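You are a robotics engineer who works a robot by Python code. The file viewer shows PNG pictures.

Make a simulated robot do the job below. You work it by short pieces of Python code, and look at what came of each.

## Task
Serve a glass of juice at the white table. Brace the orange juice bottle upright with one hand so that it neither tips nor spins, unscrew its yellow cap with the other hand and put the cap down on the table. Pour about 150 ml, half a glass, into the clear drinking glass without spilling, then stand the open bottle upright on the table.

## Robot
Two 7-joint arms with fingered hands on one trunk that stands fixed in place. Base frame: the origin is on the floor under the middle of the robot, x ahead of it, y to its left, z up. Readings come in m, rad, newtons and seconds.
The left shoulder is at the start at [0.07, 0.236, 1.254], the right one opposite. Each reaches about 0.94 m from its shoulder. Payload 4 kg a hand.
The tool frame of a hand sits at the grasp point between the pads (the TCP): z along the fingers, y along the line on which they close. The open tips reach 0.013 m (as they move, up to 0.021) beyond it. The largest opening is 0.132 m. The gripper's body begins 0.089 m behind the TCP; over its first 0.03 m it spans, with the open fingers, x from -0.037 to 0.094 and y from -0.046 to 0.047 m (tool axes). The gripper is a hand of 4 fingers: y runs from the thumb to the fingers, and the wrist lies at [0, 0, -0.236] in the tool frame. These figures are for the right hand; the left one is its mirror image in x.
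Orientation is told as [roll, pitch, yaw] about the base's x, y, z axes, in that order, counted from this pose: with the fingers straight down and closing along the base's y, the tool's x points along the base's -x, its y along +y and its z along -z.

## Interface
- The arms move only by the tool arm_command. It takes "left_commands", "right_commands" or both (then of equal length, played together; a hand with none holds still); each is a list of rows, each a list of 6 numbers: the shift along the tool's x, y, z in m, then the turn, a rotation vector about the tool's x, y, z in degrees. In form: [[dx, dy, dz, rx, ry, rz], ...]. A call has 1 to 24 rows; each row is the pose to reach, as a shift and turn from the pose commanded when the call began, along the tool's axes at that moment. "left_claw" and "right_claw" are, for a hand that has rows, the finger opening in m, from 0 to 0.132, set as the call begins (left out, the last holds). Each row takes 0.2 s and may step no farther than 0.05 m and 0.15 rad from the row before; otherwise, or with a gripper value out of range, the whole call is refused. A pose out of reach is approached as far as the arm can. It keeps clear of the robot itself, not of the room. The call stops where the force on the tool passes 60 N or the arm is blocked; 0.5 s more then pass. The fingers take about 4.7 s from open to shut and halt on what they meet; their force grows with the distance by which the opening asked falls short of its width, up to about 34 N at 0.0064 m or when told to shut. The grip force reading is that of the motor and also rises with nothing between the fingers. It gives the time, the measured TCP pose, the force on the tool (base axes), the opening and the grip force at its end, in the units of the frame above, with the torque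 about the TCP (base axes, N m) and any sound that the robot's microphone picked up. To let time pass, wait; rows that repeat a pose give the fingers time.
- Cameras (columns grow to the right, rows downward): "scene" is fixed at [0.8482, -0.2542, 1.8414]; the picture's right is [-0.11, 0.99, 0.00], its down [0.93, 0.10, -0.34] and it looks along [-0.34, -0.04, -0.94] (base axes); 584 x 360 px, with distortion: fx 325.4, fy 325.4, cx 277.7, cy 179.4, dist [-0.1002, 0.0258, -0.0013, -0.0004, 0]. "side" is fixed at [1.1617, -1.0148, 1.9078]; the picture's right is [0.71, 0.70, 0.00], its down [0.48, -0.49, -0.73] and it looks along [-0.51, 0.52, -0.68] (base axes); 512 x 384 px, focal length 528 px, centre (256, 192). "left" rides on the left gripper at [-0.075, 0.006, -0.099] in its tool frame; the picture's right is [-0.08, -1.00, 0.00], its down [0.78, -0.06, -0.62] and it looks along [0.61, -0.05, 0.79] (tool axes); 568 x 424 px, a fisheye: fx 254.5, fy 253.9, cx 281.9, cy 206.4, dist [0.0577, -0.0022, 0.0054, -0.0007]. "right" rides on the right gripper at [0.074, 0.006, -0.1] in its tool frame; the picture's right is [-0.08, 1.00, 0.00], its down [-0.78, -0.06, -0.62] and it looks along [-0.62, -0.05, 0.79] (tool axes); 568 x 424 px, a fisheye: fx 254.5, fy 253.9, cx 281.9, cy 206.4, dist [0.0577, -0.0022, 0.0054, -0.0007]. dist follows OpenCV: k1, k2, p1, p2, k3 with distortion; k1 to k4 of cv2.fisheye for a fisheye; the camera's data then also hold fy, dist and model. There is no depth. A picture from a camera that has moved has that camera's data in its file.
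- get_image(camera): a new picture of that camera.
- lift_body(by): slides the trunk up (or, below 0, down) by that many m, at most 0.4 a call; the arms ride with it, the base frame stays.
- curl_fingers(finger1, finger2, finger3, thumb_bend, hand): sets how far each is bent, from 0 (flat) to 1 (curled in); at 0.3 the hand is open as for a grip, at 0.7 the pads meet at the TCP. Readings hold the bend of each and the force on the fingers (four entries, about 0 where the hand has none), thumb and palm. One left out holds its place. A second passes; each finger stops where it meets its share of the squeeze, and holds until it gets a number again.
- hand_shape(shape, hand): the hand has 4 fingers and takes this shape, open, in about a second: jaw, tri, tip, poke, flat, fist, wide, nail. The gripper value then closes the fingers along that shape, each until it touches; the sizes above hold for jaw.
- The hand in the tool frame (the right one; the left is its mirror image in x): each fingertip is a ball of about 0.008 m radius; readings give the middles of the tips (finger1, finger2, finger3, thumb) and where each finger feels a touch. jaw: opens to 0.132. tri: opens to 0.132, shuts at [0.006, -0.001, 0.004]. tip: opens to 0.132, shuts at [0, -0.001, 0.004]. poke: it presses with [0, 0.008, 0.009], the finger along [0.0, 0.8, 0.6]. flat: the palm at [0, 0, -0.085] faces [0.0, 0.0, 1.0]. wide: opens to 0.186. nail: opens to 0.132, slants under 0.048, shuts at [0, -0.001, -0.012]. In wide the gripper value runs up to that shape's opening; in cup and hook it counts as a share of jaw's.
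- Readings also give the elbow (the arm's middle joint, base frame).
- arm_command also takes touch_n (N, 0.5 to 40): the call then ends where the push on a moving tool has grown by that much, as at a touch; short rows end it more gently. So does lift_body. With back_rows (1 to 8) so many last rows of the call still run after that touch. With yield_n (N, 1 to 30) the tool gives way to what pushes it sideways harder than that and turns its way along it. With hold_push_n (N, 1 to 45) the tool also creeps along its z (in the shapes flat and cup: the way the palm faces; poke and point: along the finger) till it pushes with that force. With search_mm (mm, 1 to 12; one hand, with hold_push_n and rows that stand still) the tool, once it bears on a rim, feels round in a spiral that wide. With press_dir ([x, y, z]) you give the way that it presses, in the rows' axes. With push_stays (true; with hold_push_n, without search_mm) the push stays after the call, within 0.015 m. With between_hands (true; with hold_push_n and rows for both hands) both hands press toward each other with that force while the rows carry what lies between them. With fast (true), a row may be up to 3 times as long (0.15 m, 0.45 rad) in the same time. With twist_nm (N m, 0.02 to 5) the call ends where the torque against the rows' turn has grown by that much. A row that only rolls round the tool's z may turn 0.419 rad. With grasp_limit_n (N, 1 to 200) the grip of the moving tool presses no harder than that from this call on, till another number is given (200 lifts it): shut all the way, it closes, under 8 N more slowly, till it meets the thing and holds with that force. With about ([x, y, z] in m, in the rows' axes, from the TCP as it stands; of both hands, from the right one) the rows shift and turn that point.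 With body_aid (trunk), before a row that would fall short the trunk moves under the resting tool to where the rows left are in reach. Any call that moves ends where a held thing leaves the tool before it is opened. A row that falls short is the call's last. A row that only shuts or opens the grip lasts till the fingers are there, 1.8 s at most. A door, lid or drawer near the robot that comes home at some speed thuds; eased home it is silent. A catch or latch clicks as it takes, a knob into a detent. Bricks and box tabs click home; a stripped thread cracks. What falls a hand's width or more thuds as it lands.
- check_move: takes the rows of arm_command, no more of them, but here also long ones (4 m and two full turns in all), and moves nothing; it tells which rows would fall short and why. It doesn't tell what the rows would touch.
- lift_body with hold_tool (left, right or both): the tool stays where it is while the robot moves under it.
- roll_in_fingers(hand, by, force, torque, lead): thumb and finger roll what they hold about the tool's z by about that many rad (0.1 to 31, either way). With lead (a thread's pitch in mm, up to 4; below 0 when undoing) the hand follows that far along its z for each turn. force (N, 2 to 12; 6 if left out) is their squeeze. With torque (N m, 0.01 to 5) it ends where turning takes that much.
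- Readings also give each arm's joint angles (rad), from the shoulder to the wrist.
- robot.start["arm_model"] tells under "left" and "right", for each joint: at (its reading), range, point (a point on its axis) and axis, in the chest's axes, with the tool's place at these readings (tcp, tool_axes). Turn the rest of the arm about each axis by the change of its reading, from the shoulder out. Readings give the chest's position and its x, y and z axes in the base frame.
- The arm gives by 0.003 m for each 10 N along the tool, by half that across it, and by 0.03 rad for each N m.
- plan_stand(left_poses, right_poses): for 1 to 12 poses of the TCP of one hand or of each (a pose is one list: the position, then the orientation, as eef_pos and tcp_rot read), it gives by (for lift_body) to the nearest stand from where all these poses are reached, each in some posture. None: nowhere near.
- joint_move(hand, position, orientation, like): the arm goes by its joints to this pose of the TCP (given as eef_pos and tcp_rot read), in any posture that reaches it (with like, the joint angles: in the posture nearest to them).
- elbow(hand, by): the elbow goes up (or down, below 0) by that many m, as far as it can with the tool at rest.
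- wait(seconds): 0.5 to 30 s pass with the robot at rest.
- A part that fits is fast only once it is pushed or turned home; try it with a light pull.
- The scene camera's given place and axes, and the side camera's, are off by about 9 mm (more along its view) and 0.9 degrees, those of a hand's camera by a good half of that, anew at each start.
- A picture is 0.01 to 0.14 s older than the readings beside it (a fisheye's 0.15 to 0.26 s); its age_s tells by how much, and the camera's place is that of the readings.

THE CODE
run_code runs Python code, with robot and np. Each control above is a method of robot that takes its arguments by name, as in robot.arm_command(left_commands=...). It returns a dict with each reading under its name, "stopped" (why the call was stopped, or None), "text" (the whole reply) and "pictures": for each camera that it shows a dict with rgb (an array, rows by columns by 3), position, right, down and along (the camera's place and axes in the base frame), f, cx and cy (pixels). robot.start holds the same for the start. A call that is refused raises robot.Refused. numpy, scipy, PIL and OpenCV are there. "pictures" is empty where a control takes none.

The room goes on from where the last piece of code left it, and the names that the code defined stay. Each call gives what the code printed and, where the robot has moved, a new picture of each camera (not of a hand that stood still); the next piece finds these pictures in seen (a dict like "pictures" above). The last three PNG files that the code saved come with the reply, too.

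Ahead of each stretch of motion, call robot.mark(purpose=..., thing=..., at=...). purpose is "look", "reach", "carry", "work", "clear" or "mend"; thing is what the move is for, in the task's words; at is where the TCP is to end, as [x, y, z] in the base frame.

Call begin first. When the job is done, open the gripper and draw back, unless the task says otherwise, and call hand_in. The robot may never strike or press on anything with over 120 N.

Request:
begin()

```text
The code runs in /workdir/runs/start0.
t: 0.0
left_eef_pos: [0.5558, -0.0637, 1.1586]
left_tcp_rot: [0.001, 0.001, -0.001]
left_ft_force: [0.2, -0.1, 0.9]
left_ft_torque: [-0.01, 0.0, -0.02]
left_grip_width: 0.1318
left_gripper_force: 0.2
left_shape: jaw
left_bend: [0.3, 0.3, 0.3, 0.3]
left_finger forces: [0.0, 0.0, 0.0, 0.0, 0.0, 0.1]
left_fingertips: [[-0.0233, 0.0742, 0.0046], [-0.0004, 0.0744, 0.0054], [0.0228, 0.0735, 0.0057], [0.0, -0.0756, 0.004]]
left_joint angles: [2.297, -0.171, -2.101, 1.147, -1.297, 0.915, -1.895]
left_elbow: [0.3311, 0.1513, 1.4654]
right_eef_pos: [0.3668, -0.5611, 1.1372]
right_tcp_rot: [0.001, 0.003, 0.0]
right_ft_force: [-0.2, -0.5, 0.6]
right_ft_torque: [0.01, 0.01, -0.01]
right_grip_width: 0.1317
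right_gripper_force: 0.1
right_shape: jaw
right_bend: [0.3, 0.3, 0.3, 0.3]
right_finger forces: [0.0, 0.0, 0.0, 0.0, 0.1, 0.0]
right_fingertips: [[0.0231, 0.0741, 0.0045], [0.0, 0.0743, 0.0054], [-0.0236, 0.0735, 0.0057], [0.0001, -0.075, 0.004]]
right_joint angles: [0.133, 2.217, -0.164, 1.81, -1.395, 0.618, 0.197]
right_elbow: [0.0743, -0.517, 1.4619]
trunk travel left (down, up): [-0.733, 0.207]
chest position: [0.0036, -0.0031, 1.2526]
chest axes: [[1.0, -0.0004, -0.0029], [0.0004, 1.0, 0.0023], [0.0029, -0.0023, 1.0]]
at 0 s; pictures: scene, right, left, side
```

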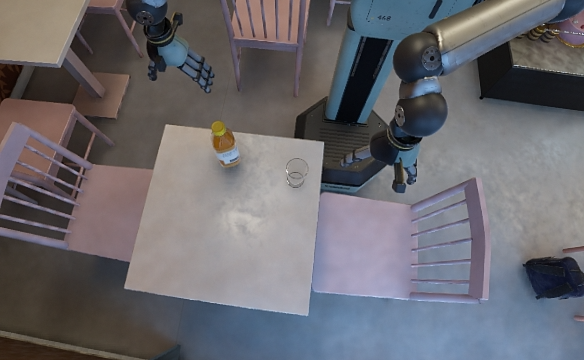

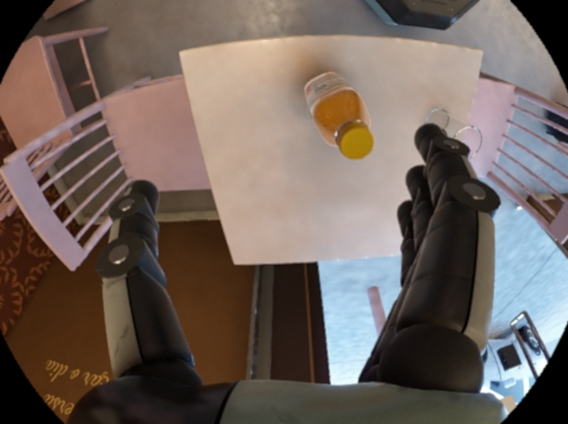

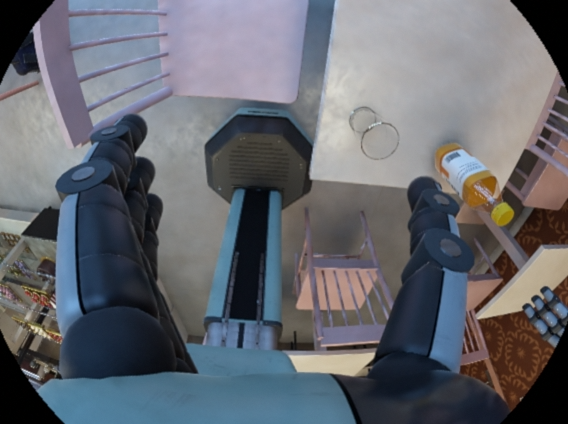

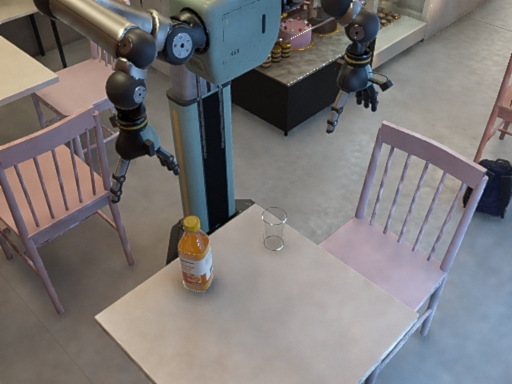

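```python
import cv2, os
from PIL import Image
S=robot.start
print(S.keys())
for k,p in S['pictures'].items():
    print(k,{a:(b if a!='rgb' else b.shape) for a,b in p.items()})
print(S['arm_model'])
print(os.listdir('.'))
def crop(p,x0,y0,x1,y1,s,name):
    im=p['rgb'][y0:y1,x0:x1]
    im=cv2.resize(im,None,fx=s,fy=s,interpolation=cv2.INTER_CUBIC)
    Image.fromarray(im).save(name)
P=S['pictures']
crop(P['scene'],190,105,330,205,8,'a.png')
crop(P['side'],160,190,310,310,7,'b.png')
crop(P['right'],280,50,500,180,5,'c.png')
```

```text
dict_keys(['stopped', 'text', 't', 'left_eef_pos', 'left_tcp_rot', 'left_ft_force', 'left_ft_torque', 'left_grip_width', 'left_gripper_force', 'left_shape', 'left_bend', 'left_finger forces', 'left_fingertips', 'left_joint angles', 'left_elbow', 'right_eef_pos', 'right_tcp_rot', 'right_ft_force', 'right_ft_torque', 'right_grip_width', 'right_gripper_force', 'right_shape', 'right_bend', 'right_finger forces', 'right_fingertips', 'right_joint angles', 'right_elbow', 'trunk travel left (down, up)', 'chest position', 'chest axes', 'pictures', 'arm_model'])
scene {'position': array([ 0.8482, -0.2542,  1.8414]), 'right': array([-0.1115,  0.9938,  0.    ]), 'down': array([ 0.9333,  0.1047, -0.3435]), 'along': array([-0.3414, -0.0383, -0.9391]), 'f': 325.4, 'cx': 277.7, 'cy': 179.4, 'fy': 325.4, 'dist': array([-0.1002,  0.0258, -0.0013, -0.0004,  0.    ]), 'model': 'radial', 'age_s': 0.044, 'rgb': (360, 584, 3)}
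right {'position': array([ 0.2948, -0.5584,  1.2365]), 'right': array([7.780e-02, 9.969e-01, 5.000e-04]), 'down': array([ 0.7857, -0.0616,  0.6156]), 'along': array([ 0.6137, -0.0475, -0.7881]), 'f': 254.5, 'cx': 281.9, 'cy': 206.4, 'fy': 253.9, 'dist': array([ 0.0577, -0.0022,  0.0054, -0.0007]), 'model': 'fisheye', 'age_s': 0.206, 'rgb': (424, 568, 3)}
left {'position': array([ 0.6299, -0.0589,  1.2592]), 'right': array([ 7.650e-02, -9.971e-01, -1.000e-04]), 'down': array([-0.7841, -0.0603,  0.6177]), 'along': array([-0.6159, -0.0472, -0.7864]), 'f': 254.5, 'cx': 281.9, 'cy': 206.4, 'fy': 253.9, 'dist': array([ 0.0577, -0.0022,  0.0054, -0.0007]), 'model': 'fisheye', 'age_s': 0.166, 'rgb': (424, 568, 3)}
side {'position': array([ 1.1617, -1.0148,  1.9078]), 'right': array([0.7138, 0.7004, 0.    ]), 'down': array([ 0.476 , -0.4851, -0.7335]), 'along': array([-0.5137,  0.5236, -0.6796]), 'f': 527.5, 'cx': 256.0, 'cy': 192.0, 'age_s': 0.07, 'rgb': (384, 512, 3)}
{'left': {'at': [2.2972, -0.17191, -2.10155, 1.14581, -1.29626, 0.91403, -1.89455], 'range': [[-1.15192, 2.96706], [-0.40143, 2.56563], [-2.56563, 2.56563], [0.03491, 2.51327], [-1.46608, 1.46608], [-2.00713, 2.00713], [-3.00197, 3.00197]], 'point': [[0.0664, 0.1651, 0.0001], [0.0664, 0.2384, -0.0001], [0.143, 0.2207, 0.0684], [0.3287, 0.1528, 0.2132], [0.4897, -0.0778, 0.1931], [0.5488, -0.0582, 0.1454], [0.549, -0.0584, 0.0904]], 'axis': [[0.0, -1.0, 0.0023], [-0.6664, 0.0017, 0.7456], [-0.7346, 0.1695, -0.6569], [0.6392, 0.4974, -0.5865], [-0.5756, -0.1963, -0.7938], [-0.3176, 0.9482, -0.0042], [-0.0043, 0.003, 1.0]], 'slides': [False, False, False, False, False, False, False], 'tcp': [0.5498, -0.0589, -0.091], 'tool_axes': [[-1.0, 0.0006, -0.0043], [0.0006, 1.0, -0.003], [0.0043, -0.003, -1.0]]}, 'right': {'at':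 [0.1323, 2.21709, -0.16424, 1.8106, -1.39487, 0.61715, 0.19809], 'range': [[-1.15192, 2.96706], [-0.40143, 2.56563], [-2.56563, 2.56563], [0.03491, 2.51327], [-1.46608, 1.46608], [-2.00713, 2.00713], [-3.00197, 3.00197]], 'point': [[0.0664, -0.1594, 0.0008], [0.0664, -0.2326, 0.001], [0.0579, -0.3157, 0.0634], [0.0694, -0.5126, 0.209], [0.3506, -0.5114, 0.1885], [0.3598, -0.5561, 0.1247], [0.3601, -0.5563, 0.0697]], 'axis': [[0.0, -1.0, 0.0023], [-0.9909, -0.0003, -0.1348], [-0.0812, -0.797, 0.5986], [0.0559, 0.596, 0.8011], [0.1575, -0.7975, 0.5823], [0.9805, 0.1964, 0.0039], [0.0047, -0.0037, -1.0]], 'slides': [False, False, False, False, False, False, False], 'tcp': [0.3609, -0.557, -0.1116], 'tool_axes': [[-1.0, 0.0003, -0.0047], [0.0004, 1.0, -0.0037], [0.0047, -0.0037, -1.0]]}}
['now.json', '.link', '.new', '.mark', '.shown', 'printed.txt', 'pics']
at 0 s; pictures: a.png, b.png, c.png
```

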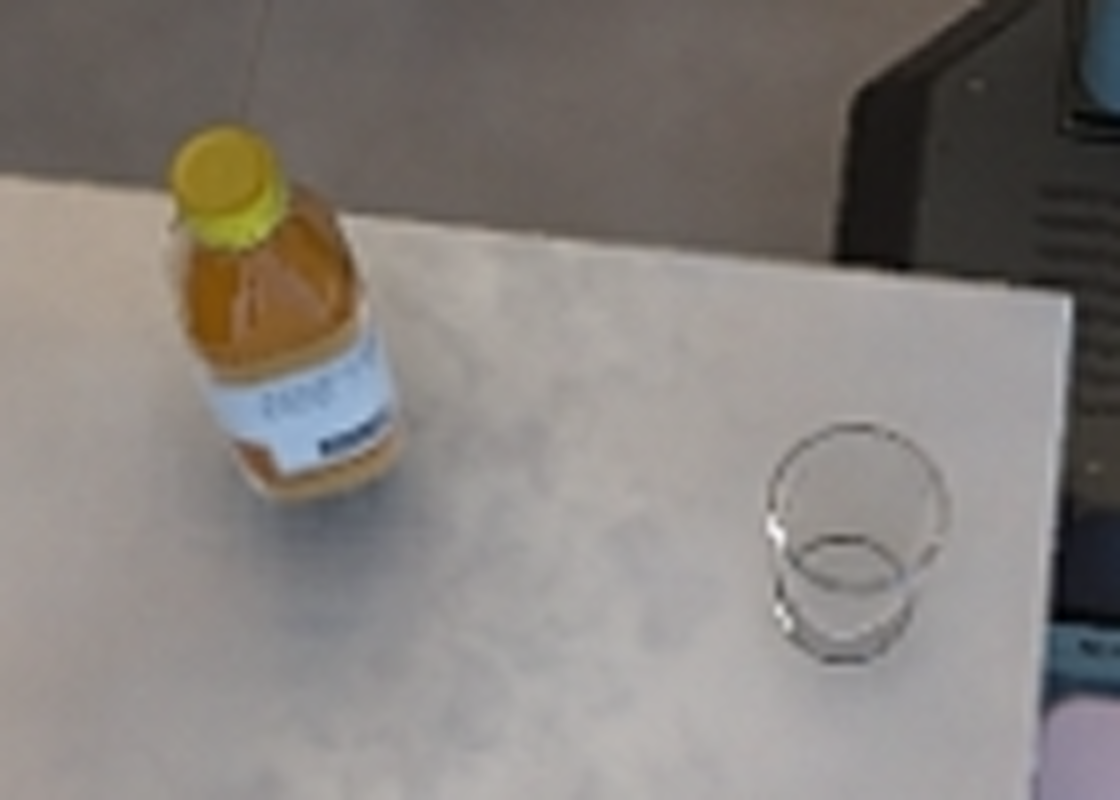

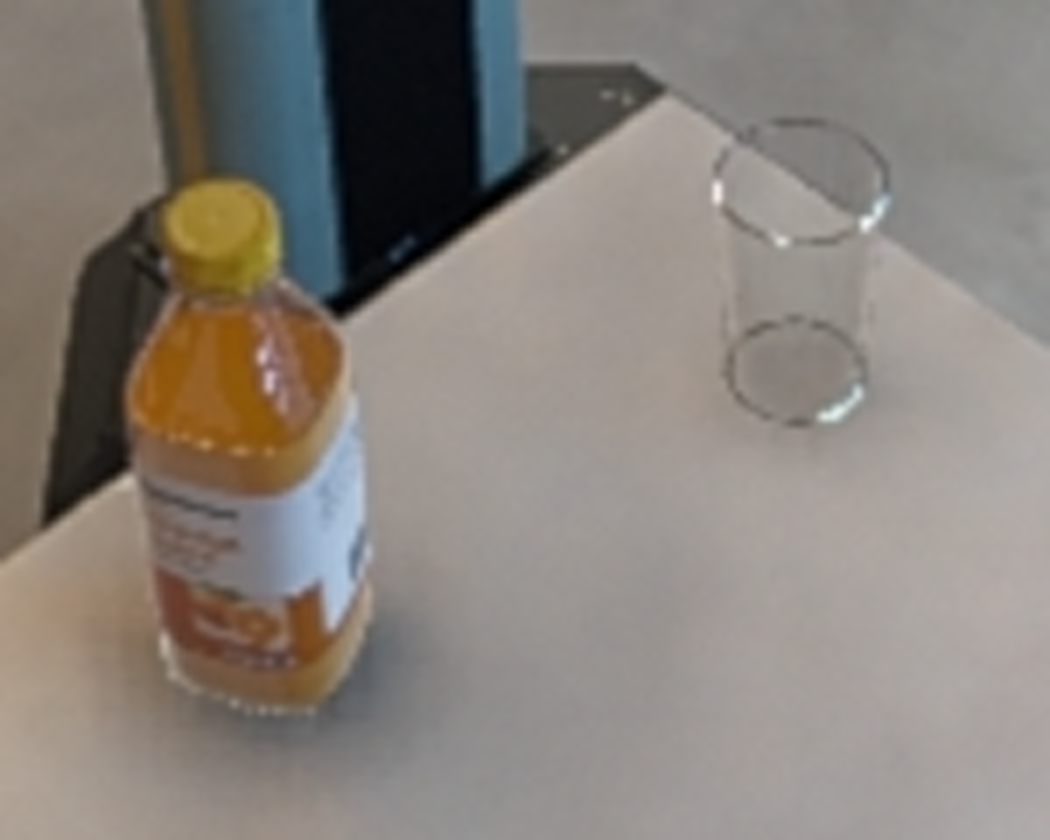

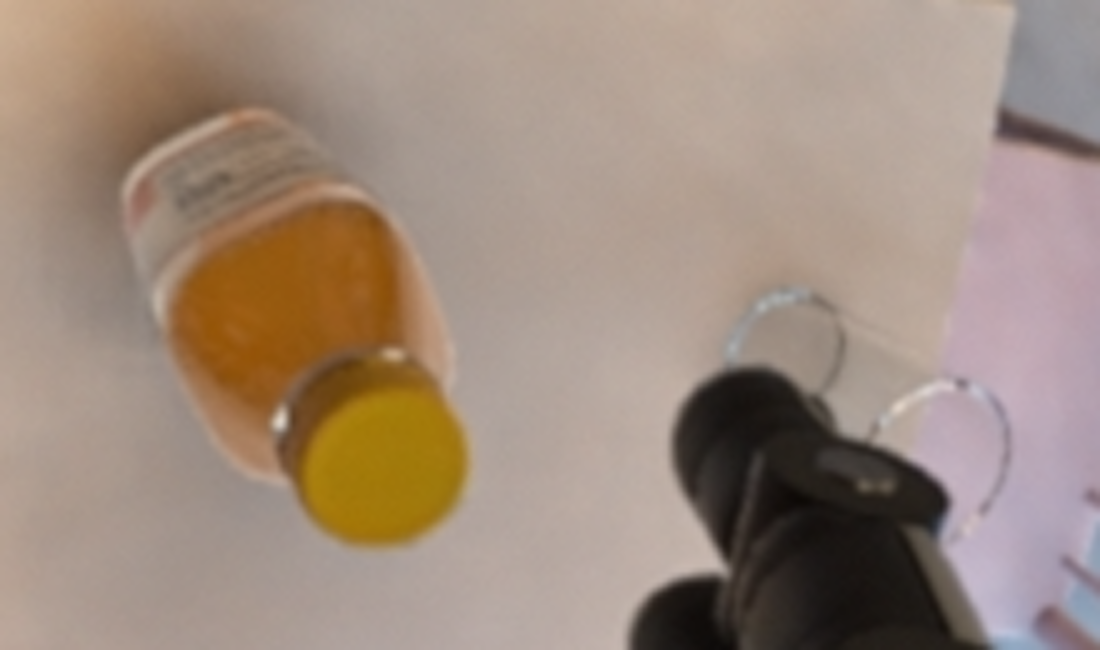

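```python
from scipy.spatial.transform import Rotation as Rot, Slerp
from scipy.optimize import least_squares
np.set_printoptions(precision=4,suppress=True,linewidth=160)
def camR(p):
    R=np.stack([p['right'],p['down'],p['along']],1)
    u,s,vt=np.linalg.svd(R); return u@vt
def K(p): return np.array([[p['f'],0,p['cx']],[0,p.get('fy',p['f']),p['cy']],[0,0,1.]])
def ray(p,uv):
    uv=np.array(uv,float).reshape(-1,1,2)
    if p.get('model')=='fisheye':
        x=(uv[:,0,0]-p['cx'])/p['f']; y=(uv[:,0,1]-p['cy'])/p['fy']
        rd=np.hypot(x,y); th=rd.copy(); k=p['dist']
        for i in range(30): th=rd/(1+k[0]*th**2+k[1]*th**4+k[2]*th**6+k[3]*th**8)
        d=np.stack([np.sin(th)*x/rd,np.sin(th)*y/rd,np.cos(th)],1)
    else:
        n=cv2.undistortPoints(uv,K(p),np.array(p.get('dist',np.zeros(5)),float))[:,0]
        d=np.c_[n,np.ones(len(n))]
    d=d@camR(p).T; d/=np.linalg.norm(d,axis=1,keepdims=True)
    return d[0] if len(d)==1 else d
def proj(p,X):
    X=np.array(X,float); one=X.ndim==1
    c=(X.reshape(-1,3)-p['position'])@camR(p)
    if p.get('model')=='fisheye':
        r=np.hypot(c[:,0],c[:,1]); th=np.arctan2(r,c[:,2]); k=p['dist']
        td=th*(1+k[0]*th**2+k[1]*th**4+k[2]*th**6+k[3]*th**8)
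        uv=np.stack([p['cx']+p['f']*td*c[:,0]/r,p['cy']+p['fy']*td*c[:,1]/r],1)
    else:
        uv=cv2.projectPoints(c,np.zeros(3),np.zeros(3),K(p),np.array(p.get('dist',np.zeros(5)),float))[0][:,0]
    return uv[0] if one else uv
def tri(obs):
    A=np.zeros((3,3));b=np.zeros(3)
    for p,uv in obs:
        d=ray(p,uv);M=np.eye(3)-np.outer(d,d);A+=M;b+=M@p['position']
    X=np.linalg.solve(A,b)
    return X,[np.round(proj(p,X)-uv,1) for p,uv in obs]
def onz(p,uv,z):
    d=ray(p,uv);return p['position']+d*(z-p['position'][2])/d[2]
crop(P['left'],330,90,530,240,5,'a.png')
crop(P['left'],290,0,568,250,4,'b.png')
crop(P['side'],80,180,440,384,3,'c.png')
```

```text
at 0 s; pictures: a.png, b.png, c.png
```

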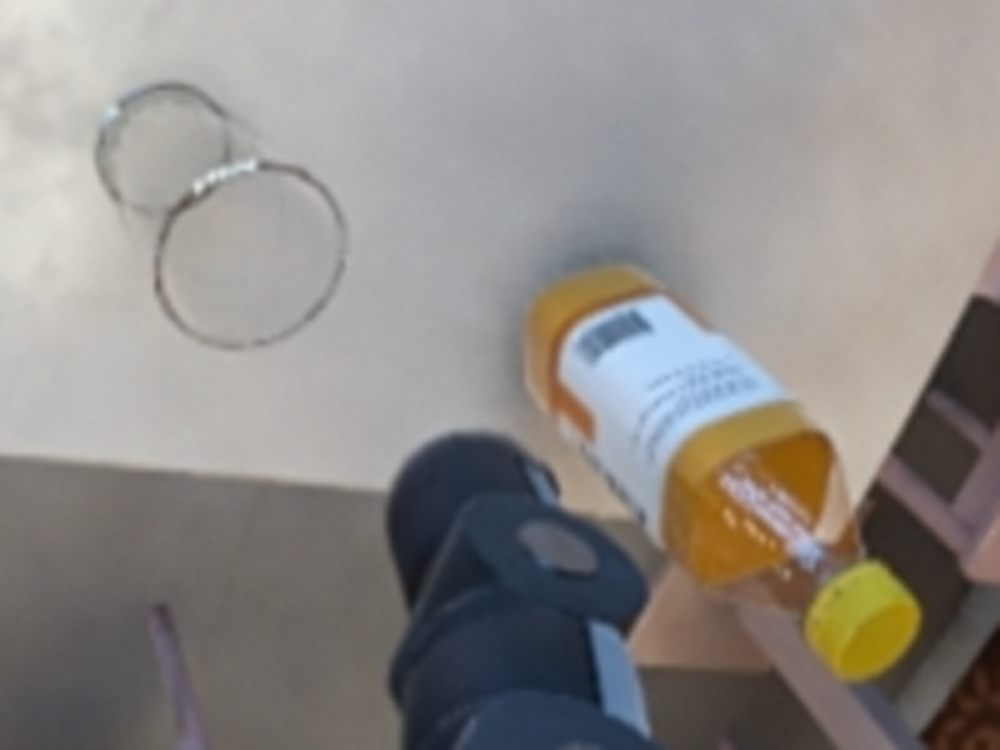

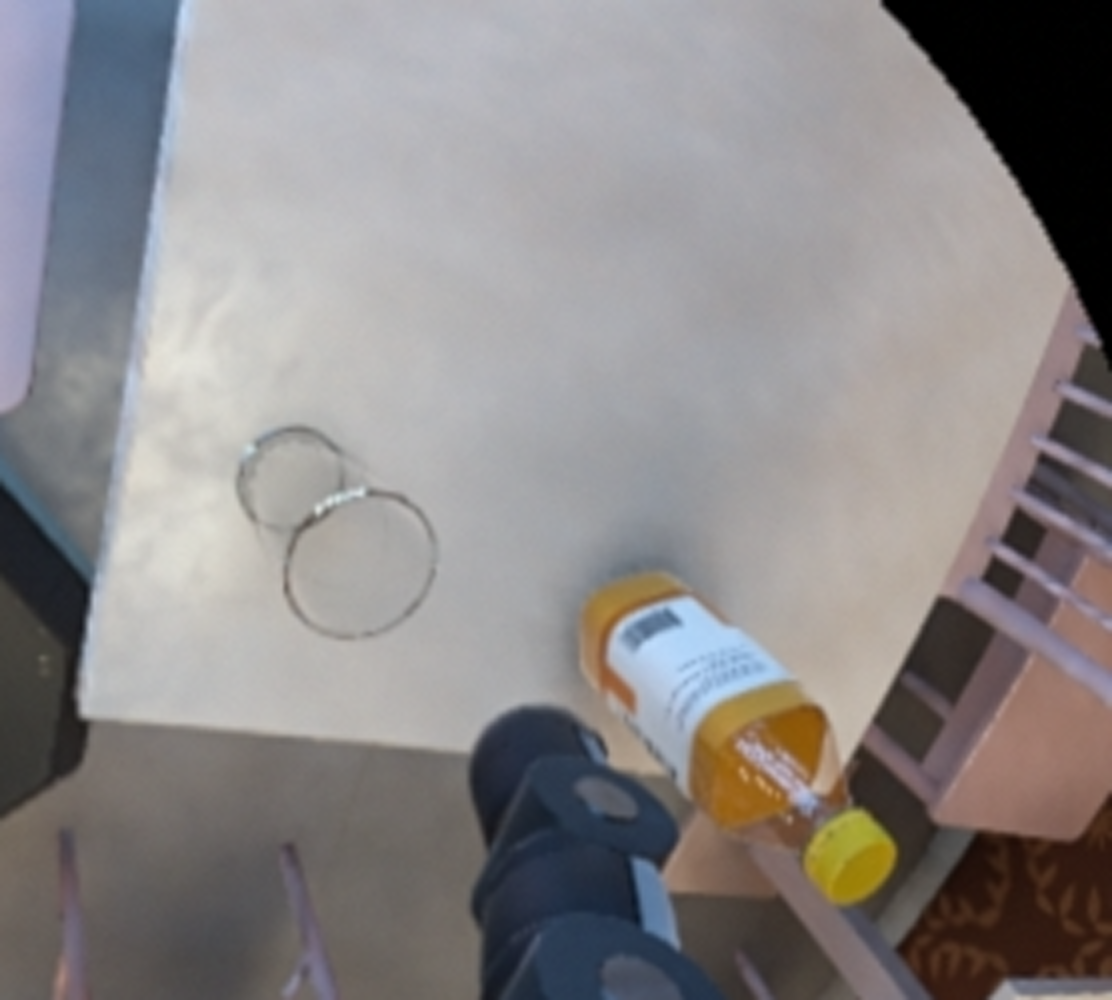

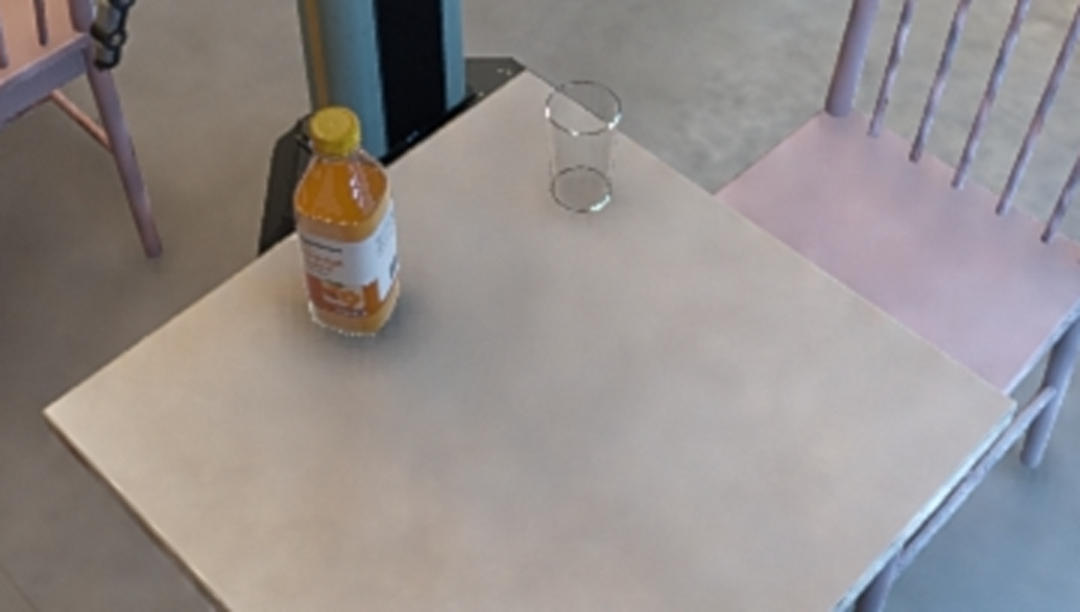

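```python
def U(x0,y0,s,u,v): return np.array([x0+(u+.5)/s-.5,y0+(v+.5)/s-.5])
obs={
'cap':{'scene':U(190,105,8,221,170),'side':U(160,190,7,220,218),'right':U(280,50,5,385,466),'left':U(330,90,5,879,637)},
'rim':{'scene':U(190,105,8,859,508),'side':U(160,190,7,802,181),'left':U(330,90,5,251,255)},
'gb':{'scene':U(190,105,8,844,599),'side':U(160,190,7,796,371),'left':U(330,90,5,164,150),'right':U(280,50,5,786,350)},
'c1':{'scene':U(190,105,8,1073,296),'side':U(160,190,7,670,90),'right':U(280,50,5,1014,5),'left':U(290,0,4,84,717)},
'c2':{'scene':np.array([165.,124]),'side':U(80,180,3,44,411),'right':np.array([179.5,51.5])},
'c3':{'scene':np.array([309.,315]),'side':U(80,180,3,1016,402)},
'c4':{'scene':np.array([124.5,288]),'right':np.array([234,264.])},
}
for k,o in obs.items():
    print(k,*tri([(P[c],uv) for c,uv in o.items()]))
cams=['scene','side','right','left']
def adj(p,d):
    q=dict(p);R=Rot.from_rotvec(d[3:]).as_matrix()@camR(p)
    q['position']=p['position']+d[:3];q['right'],q['down'],q['along']=R.T;return q
names=list(obs)
X0=np.array([tri([(P[c],uv) for c,uv in obs[k].items()])[0] for k in names])
def res(x):
    D=x[:24].reshape(4,6);X=x[24:].reshape(-1,3);r=[]
    Q={c:adj(P[c],D[i]) for i,c in enumerate(cams)}
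    for j,k in enumerate(names):
        for c,uv in obs[k].items(): r+=list((proj(Q[c],X[j])-uv)/0.5)
    for i,c in enumerate(cams):
        s=1 if i<2 else .55
        r+=list(D[i,:3]/(.006*s))+list(D[i,3:]/(np.radians(.55)*s))
    r+=list((X[3:,2]-X[3:,2].mean())/.0005)
    r+=list((X[1,:2]-X[2,:2])/.0005)
    return np.array(r)
s=least_squares(res,np.r_[np.zeros(24),X0.ravel()],x_scale=.01)
D=s.x[:24].reshape(4,6);X=s.x[24:].reshape(-1,3)
print(s.cost);print(D);print(dict(zip(names,X)))
print(np.sqrt(np.diag(np.linalg.inv(s.jac.T@s.jac)))[24:].reshape(-1,3))
Q={c:adj(P[c],D[i]) for i,c in enumerate(cams)}
```

```text
cap [ 0.4101 -0.4864  0.9854] [array([-0.7,  6.7]), array([-3.1, -3.2]), array([-0.4,  0.7]), array([-2.6,  5. ])]
rim [ 0.4657 -0.2393  0.8623] [array([-1.4,  5.4]), array([-1.6, -2.2]), array([-2.4,  5.7])]
gb [ 0.4644 -0.239   0.7493] [array([-1.1,  5.2]), array([-1.8, -2.5]), array([-2.,  5.]), array([-0.7,  0.3])]
c1 [ 0.303  -0.1487  0.7441] [array([-1.7,  5.5]), array([-1.3, -2.7]), array([-0.8, -1.1]), array([-2. ,  4.2])]
c2 [ 0.2965 -0.7495  0.7478] [array([0.6, 5.6]), array([-4.4, -5.3]), array([-1.5, -1.6])]
c3 [ 0.8997 -0.1453  0.7275] [array([0.6, 2. ]), array([-2.4, -0.7])]
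c4 [ 0.8846 -0.7524  0.7507] [array([0.8, 0.1]), array([-0.7,  0.3])]
13.999207280927202
[[ 0.0001 -0.0029 -0.0138  0.002  -0.0173  0.003 ]
 [ 0.0008 -0.0066  0.0091  0.0001  0.0022 -0.0048]
 [ 0.0035  0.001   0.0005 -0.0039 -0.0064  0.0022]
 [-0.0038  0.0018  0.0009  0.0006  0.0024 -0.0027]]
{'cap': array([ 0.415 , -0.4849,  0.9845]), 'rim': array([ 0.4708, -0.2386,  0.8626]), 'gb': array([ 0.4706, -0.2385,  0.7498]), 'c1': array([ 0.3101, -0.1489,  0.745 ]), 'c2': array([ 0.3069, -0.7497,  0.745 ]), 'c3': array([ 0.9101, -0.1523,  0.7449]), 'c4': array([ 0.9043, -0.7529,  0.7449])}
[[0.0026 0.0026 0.0031]
 [0.0028 0.0027 0.004 ]
 [0.0028 0.0028 0.0045]
 [0.0033 0.0031 0.0044]
 [0.0034 0.0034 0.0044]
 [0.0033 0.0038 0.0044]
 [0.004  0.004  0.0044]]
at 0 s; pictures: none, as the robot has not moved
```

```python
ZT=0.745
capX=X[0].copy(); G=X[1].copy()
def topview(p,z,c,half=0.08,n=640):
    # image right = -y, image up = +x
    a=np.linspace(half,-half,n)
    xx,yy=np.meshgrid(a,a,indexing='ij')
    pts=np.stack([c[0]+xx,c[1]+yy,np.full_like(xx,z)],-1).reshape(-1,3)
    uv=proj(p,pts).reshape(n,n,2).astype(np.float32)
    im=cv2.remap(p['rgb'],uv[...,0],uv[...,1],cv2.INTER_CUBIC)
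    return im
for c,pts,z in [('right',[U(280,50,5,302,470),U(280,50,5,468,462),U(280,50,5,385,386),U(280,50,5,385,547)],capX[2]),
   ('left',[U(330,90,5,157,270),U(330,90,5,345,245),U(330,90,5,260,165),U(330,90,5,240,347)],G[2]),
   ('left',[U(330,90,5,99,155),U(330,90,5,229,150),U(330,90,5,168,86),U(330,90,5,158,213)],0.75)]:
    w=[onz(Q[c],u,z) for u in pts];print(np.linalg.norm(w[0]-w[1]),np.linalg.norm(w[2]-w[3]))
ims=[topview(Q['right'],z,capX) for z in (0.90,0.76)]
ims2=[topview(Q['left'],z,capX) for z in (0.90,0.76)]
Image.fromarray(np.vstack([np.hstack(ims),np.hstack(ims2)])).save('a.png')
def sq(c,a,b,r,yaw,z,n=8):
    pts=[]
    for i,(sx,sy) in enumerate([(1,1),(-1,1),(-1,-1),(1,-1)]):
        for t in np.linspace(0,np.pi/2,n)+i*np.pi/2:
            pts.append([sx*(a-r)+r*np.cos(t),sy*(b-r)+r*np.sin(t)])
    pts=np.array(pts)@np.array([[np.cos(yaw),np.sin(yaw)],[-np.sin(yaw),np.cos(yaw)]])
    return np.c_[pts+np.array(c[:2]),np.full(len(pts),z)]
def overlay(p,box,s,curves,closed=True):
    x0,y0,x1,y1=box
    im=cv2.resize(p['rgb'][y0:y1,x0:x1],None,fx=s,fy=s,interpolation=cv2.INTER_CUBIC).copy()
    for cv in curves:
        uv=(proj(p,cv)-[x0,y0]+.5)*s-.5
        cv2.polylines(im,[np.round(uv).astype(np.int32)],closed,(0,255,0),1,cv2.LINE_AA)
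    return im
def show4(curves,name='b.png'):
    ims=[overlay(Q['scene'],(198,115,258,175),10,curves),overlay(Q['side'],(150,205,250,305),6,curves),overlay(Q['right'],(290,65,390,165),6,curves),overlay(Q['left'],(425,135,525,235),6,curves)]
    Image.fromarray(np.vstack([np.hstack(ims[:2]),np.hstack(ims[2:])])).save(name)
yaw=np.radians(25)
show4([sq(capX,.039,.039,.015,yaw,z) for z in (0.75,0.90)]+[sq(capX,.0185,.0185,.0185,0,z) for z in (0.9845,0.966)])
```

```text
0.03767696941814929 0.039165151899146856
0.06967055384156991 0.06992621619849726
0.057450494768998855 0.05732859969990135
at 0 s; pictures: a.png, b.png
```

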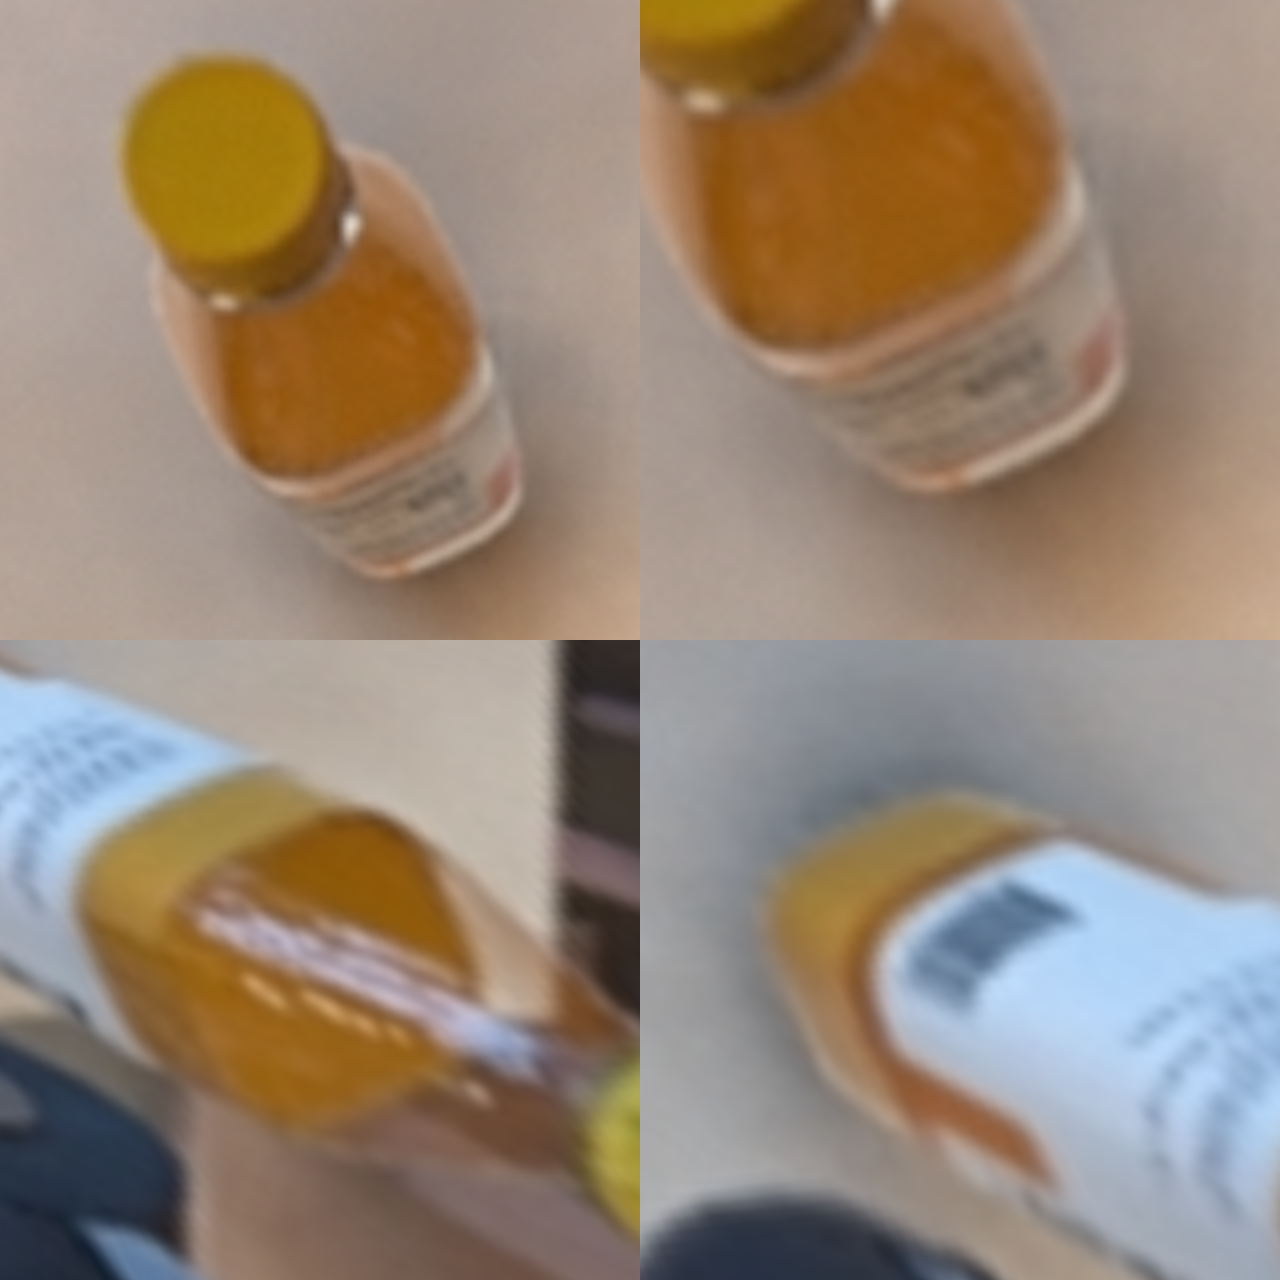

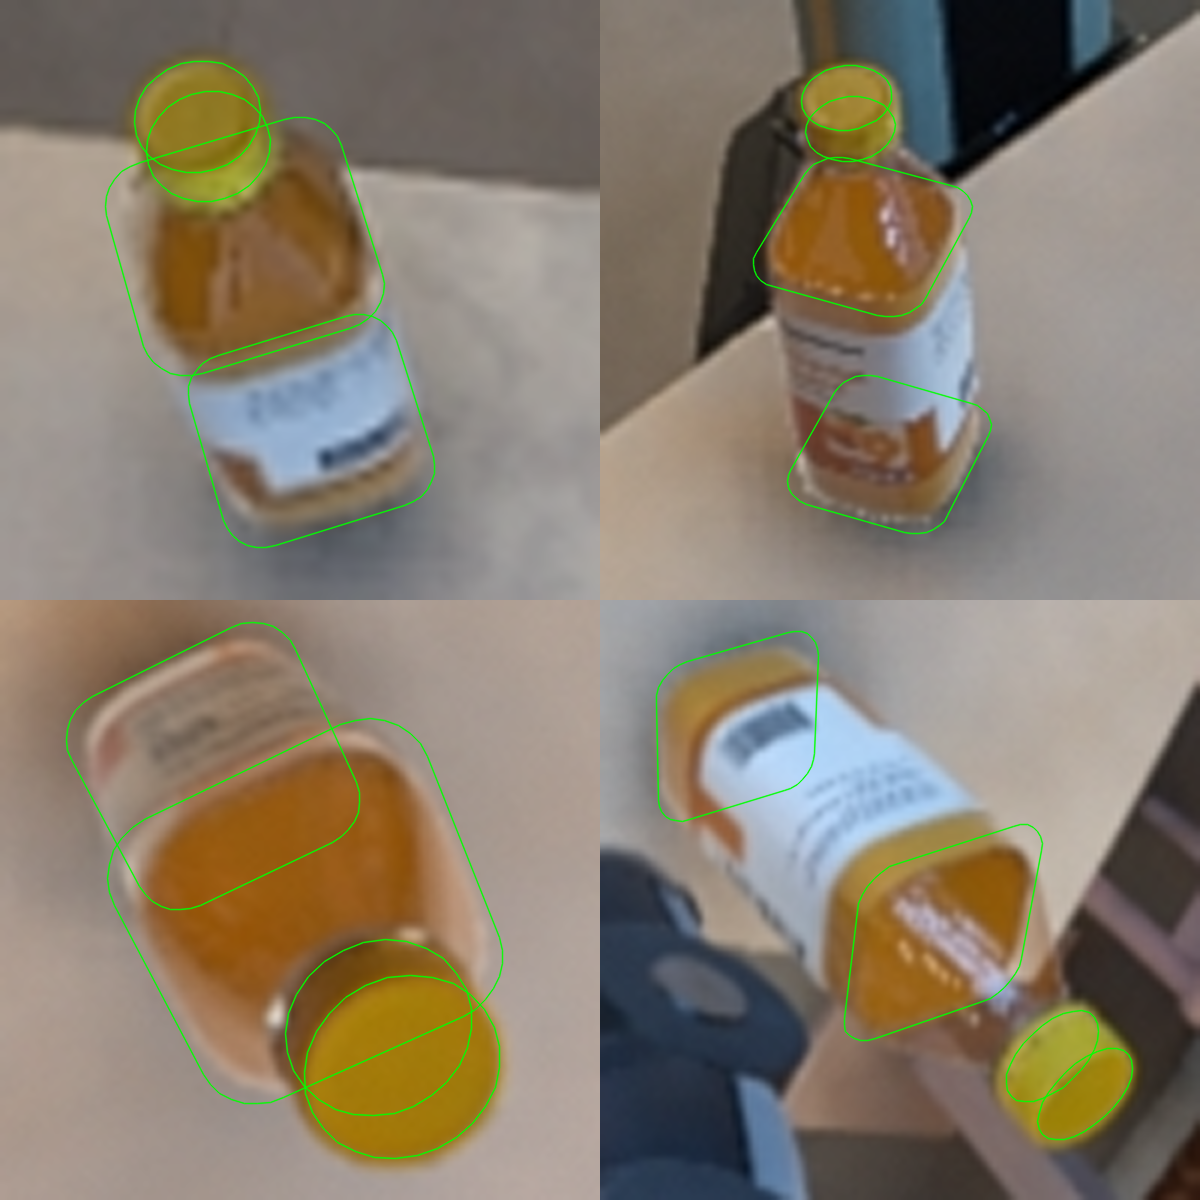

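```python
def se(c,a,yaw,z,e=4,n=64,b=None):
    t=np.linspace(0,2*np.pi,n,endpoint=False);b=b or a
    r=(np.abs(np.cos(t)/a)**e+np.abs(np.sin(t)/b)**e)**(-1/e)
    return np.c_[c[0]+r*np.cos(t+yaw),c[1]+r*np.sin(t+yaw),np.full(n,z)]
yaw=np.radians(24)
show4([se(capX,.036,yaw,z,4.5) for z in (0.752,0.872,0.90)]+[se(capX,.020,0,z,2) for z in (0.9845,0.964)])
ims=[overlay(Q[c],b,s,[se(G,.035,0,G[2],2),se(G,.0287,0,0.749,2)]) for c,b,s in [('scene',(270,145,320,195),12),('side',(245,200,305,260),10),('right',(415,95,490,170),8),('left',(335,95,410,170),8)]]
Image.fromarray(np.vstack([np.hstack(ims[:2]),np.hstack(ims[2:])])).save('a.png')
```

```text
at 0 s; pictures: b.png, a.png
```

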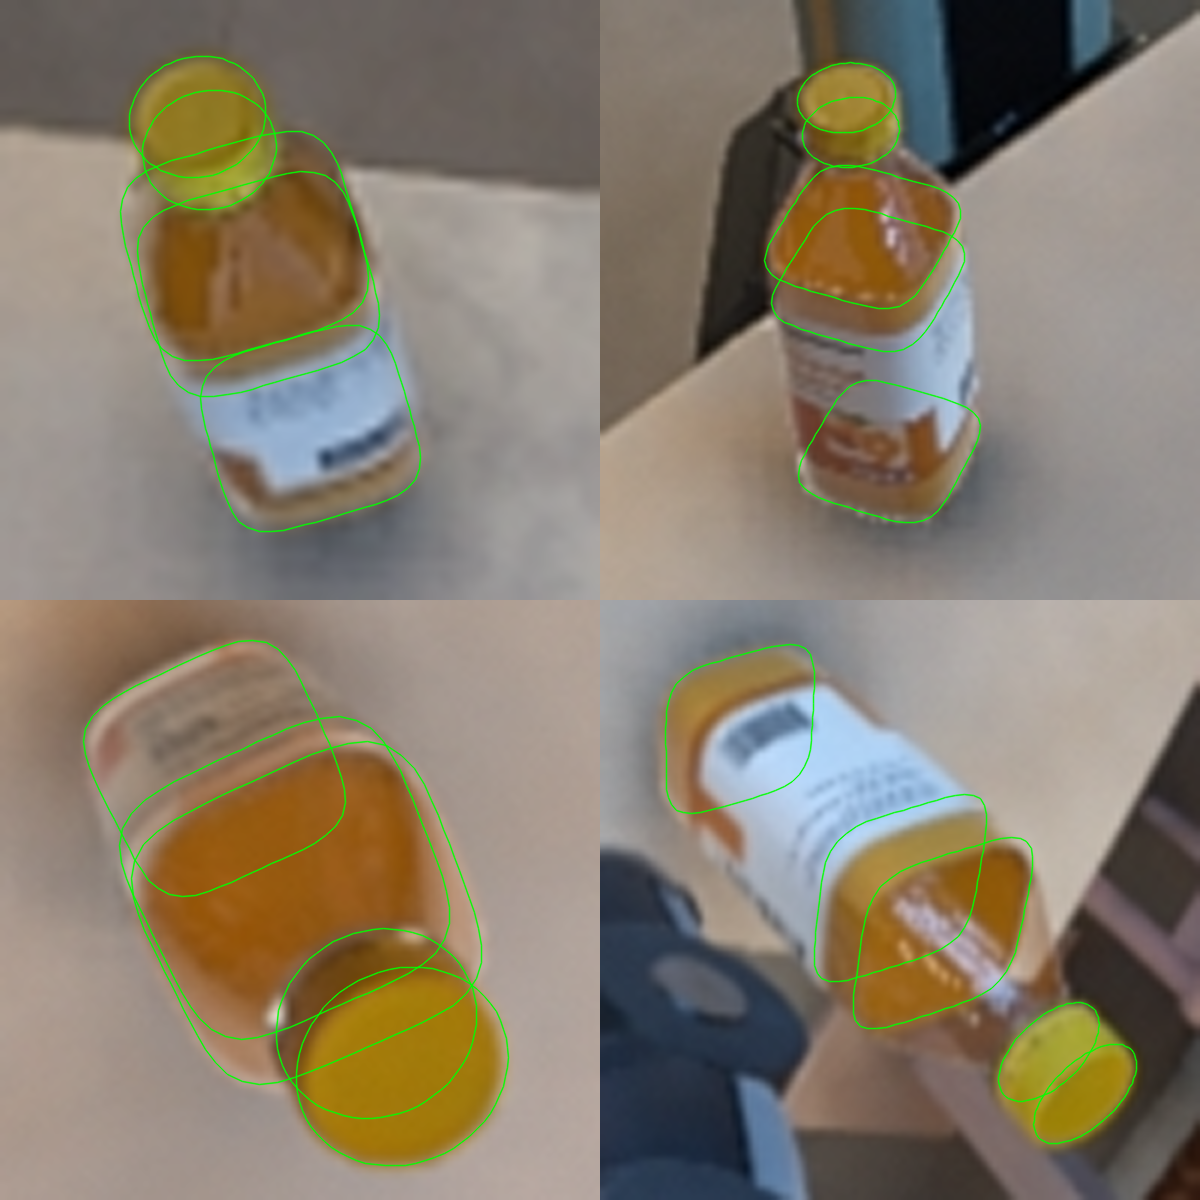

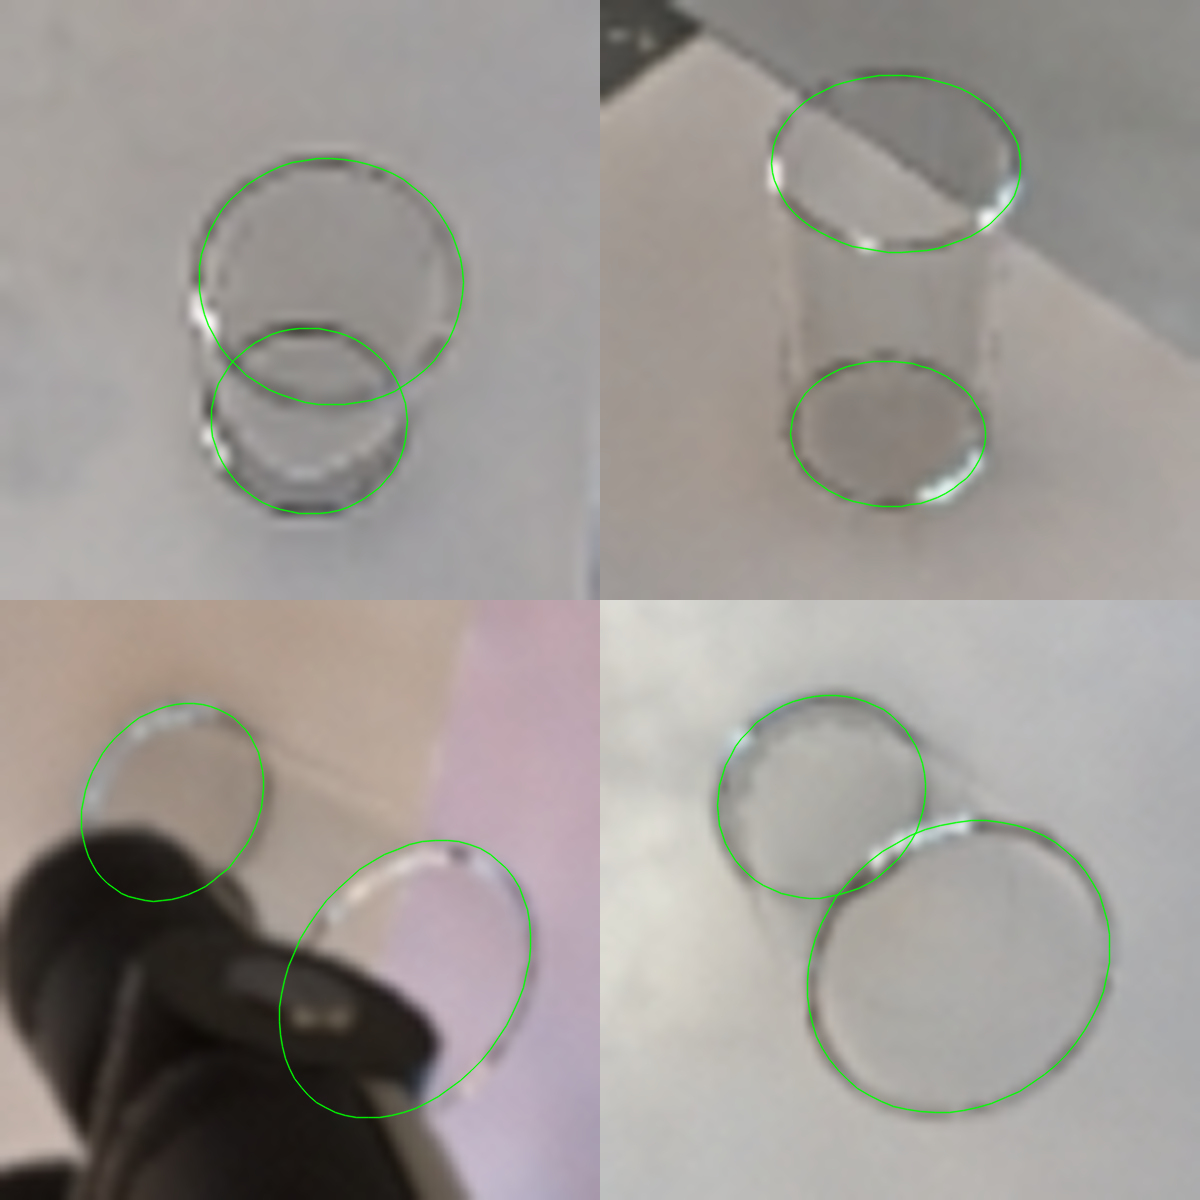

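```python
AM=S['arm_model']
R0=np.diag([-1.,1,-1])
def rpy2R(r): return Rot.from_euler('xyz',r).as_matrix()@R0
def R2rpy(R): return Rot.from_matrix(R@R0.T).as_euler('xyz')
def fk(h,q,cz=1.2526):
    m=AM[h];R=np.eye(3);t=np.zeros(3);pts=[];ax=[]
    for i in range(7):
        p=np.array(m['point'][i]);a=np.array(m['axis'][i]);a=a/np.linalg.norm(a)
        pts.append(R@p+t);ax.append(R@a)
        Ri=Rot.from_rotvec(a*(q[i]-m['at'][i])).as_matrix()
        t=R@(p-Ri@p)+t;R=R@Ri
    C=np.array(S['chest axes']).T;c=np.array([S['chest position'][0],S['chest position'][1],cz])
    return C@(R@np.array(m['tcp'])+t)+c, C@R@np.array(m['tool_axes']).T, np.array(pts)@C.T+c, np.array(ax)@C.T
def ik(h,p,R,q0,cz,w=0.01):
    rg=np.array(AM[h]['range'])
    def f(q):
        a,b,_,_=fk(h,q,cz)
        return np.r_[(a-p)*5,Rot.from_matrix(b@R.T).as_rotvec(),w*(q-q0)]
    s=least_squares(f,np.clip(q0,rg[:,0]+.02,rg[:,1]-.02),bounds=(rg[:,0]+.01,rg[:,1]-.01))
    return s.x,np.linalg.norm(s.fun[:6])
def sideR(yawd,pitchd=0):
    a=np.radians(yawd);b=np.radians(pitchd)
    z=np.array([np.cos(a)*np.cos(b),np.sin(a)*np.cos(b),-np.sin(b)]);y=np.array([-np.sin(a),np.cos(a),0])
    return np.stack([np.cross(y,z),y,z],1)
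qL=np.array(S['left_joint angles']);qR=np.array(S['right_joint angles'])
print(fk('left',qL)[:2])
B=capX[:2].copy()
def interp(p0,R0_,p1,R1,n):
    sl=Slerp([0,1],Rot.from_matrix([R0_,R1]))
    return [(p0+(p1-p0)*t,sl(t).as_matrix()) for t in np.linspace(0,1,n+1)[1:]]
def follow(h,poses,q,cz):
    e=0
    for p,R in poses:
        q,er=ik(h,p,R,q,cz);e=max(e,er)
    return q,e
for cz in (1.15,1.08):
  for pit in (0,15):
    Rg=sideR(-66,pit);pg=np.r_[B,0.83]
    p0,Rs,_,_=fk('left',qL,cz)
    q,e=follow('left',interp(p0,Rs,pg-0.11*Rg[:,2],Rg,8)+[(pg,Rg)],qL,cz)
    print(cz,pit,'grasp',q.round(2),round(e,3),fk('left',q,cz)[2][3])
    for yw,sg in ((-66,1),(-85,1),(-50,-1)):
        Ru=sideR(yw,pit);d=Ru[:,1]*sg;axis=np.cross([0,0,1],d)
        Rp=Rot.from_rotvec(axis*np.radians(82)).as_matrix()@Ru
        pp=np.r_[G[:2],0.875]-0.16*d
        q2,e=follow('left',interp(pg,Rg,pp,Rp,8),q,cz)
        print('    pour',yw,sg,q2.round(2),round(e,3),fk('left',q2,cz)[2][3])
print(robot.plan_stand(left_poses=[list(np.r_[B,0.83])+list(R2rpy(sideR(-66,0)))],right_poses=[list(np.r_[B,0.975])+[0,0,0]]))
```

```text
(array([ 0.5526, -0.0618,  1.1597]), array([[-1.    ,  0.0012, -0.0006],
       [ 0.0013,  1.    , -0.0008],
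       [ 0.0006, -0.0008, -1.    ]]))
1.15 0 grasp [ 1.3  -0.39 -2.23  1.22  0.46 -0.43 -2.99] 0.293 [0.3648 0.0797 1.0477]
    pour -66 1 [ 1.02 -0.   -2.19  1.88  0.97 -0.54 -2.57] 0.154 [0.3561 0.2095 0.9525]
    pour -85 1 [ 1.23  0.21 -2.25  1.97  0.72 -0.18 -2.32] 0.112 [0.3881 0.2823 1.015 ]
    pour -50 -1 [ 1.66 -0.37 -2.56  1.71 -1.46 -1.79 -2.08] 0.356 [0.388  0.0919 1.1527]
1.15 15 grasp [ 1.33 -0.39 -2.08  1.28  0.15 -0.49 -2.99] 0.176 [0.3679 0.0773 1.0612]
    pour -66 1 [ 1.    0.18 -1.95  1.89  0.46 -0.26 -2.41] 0.009 [0.3561 0.2693 0.9537]
    pour -85 1 [ 1.14  0.33 -1.95  1.89  0.24  0.16 -2.27] 0.0 [0.3725 0.319  0.9981]
    pour -50 -1 [ 1.86 -0.39 -2.56  1.8  -0.71 -1.46 -2.75] 0.144 [0.3786 0.0866 1.2161]
1.08 0 grasp [ 1.43 -0.39 -2.14  1.34  0.4  -0.53 -2.99] 0.211 [0.3755 0.0782 1.0199]
    pour -66 1 [ 1.12  0.01 -2.09  2.03  0.91 -0.69 -2.58] 0.087 [0.3759 0.211  0.9145]
    pour -85 1 [ 1.33  0.25 -2.14  2.13  0.61 -0.29 -2.26] 0.044 [0.3987 0.2971 0.9812]
    pour -50 -1 [ 2.14 -0.39 -2.56  1.97 -0.44 -1.41 -2.87] 0.328 [0.3493 0.0866 1.227 ]
1.08 15 grasp [ 1.42 -0.39 -1.96  1.36  0.06 -0.57 -2.99] 0.092 [0.3748 0.0758 1.0225]
    pour -66 1 [ 1.04  0.21 -1.8   2.03  0.3  -0.39 -2.36] 0.0 [0.3642 0.2782 0.8979]
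    pour -85 1 [ 1.15  0.38 -1.76  2.02  0.07  0.07 -2.21] 0.0 [0.373  0.3351 0.9392]
    pour -50 -1 [ 2.11 -0.39 -2.56  1.93 -0.54 -1.37 -2.79] 0.086 [0.3528 0.0866 1.2203]
solution.py:74: UserWarning: Gimbal lock detected. Setting third angle to zero since it is not possible to uniquely determine all angles.
{'stopped': None, 'text': 'by: -0.4', 'by': -0.4, 'pictures': {}}
at 0 s; pictures: scene, side
```

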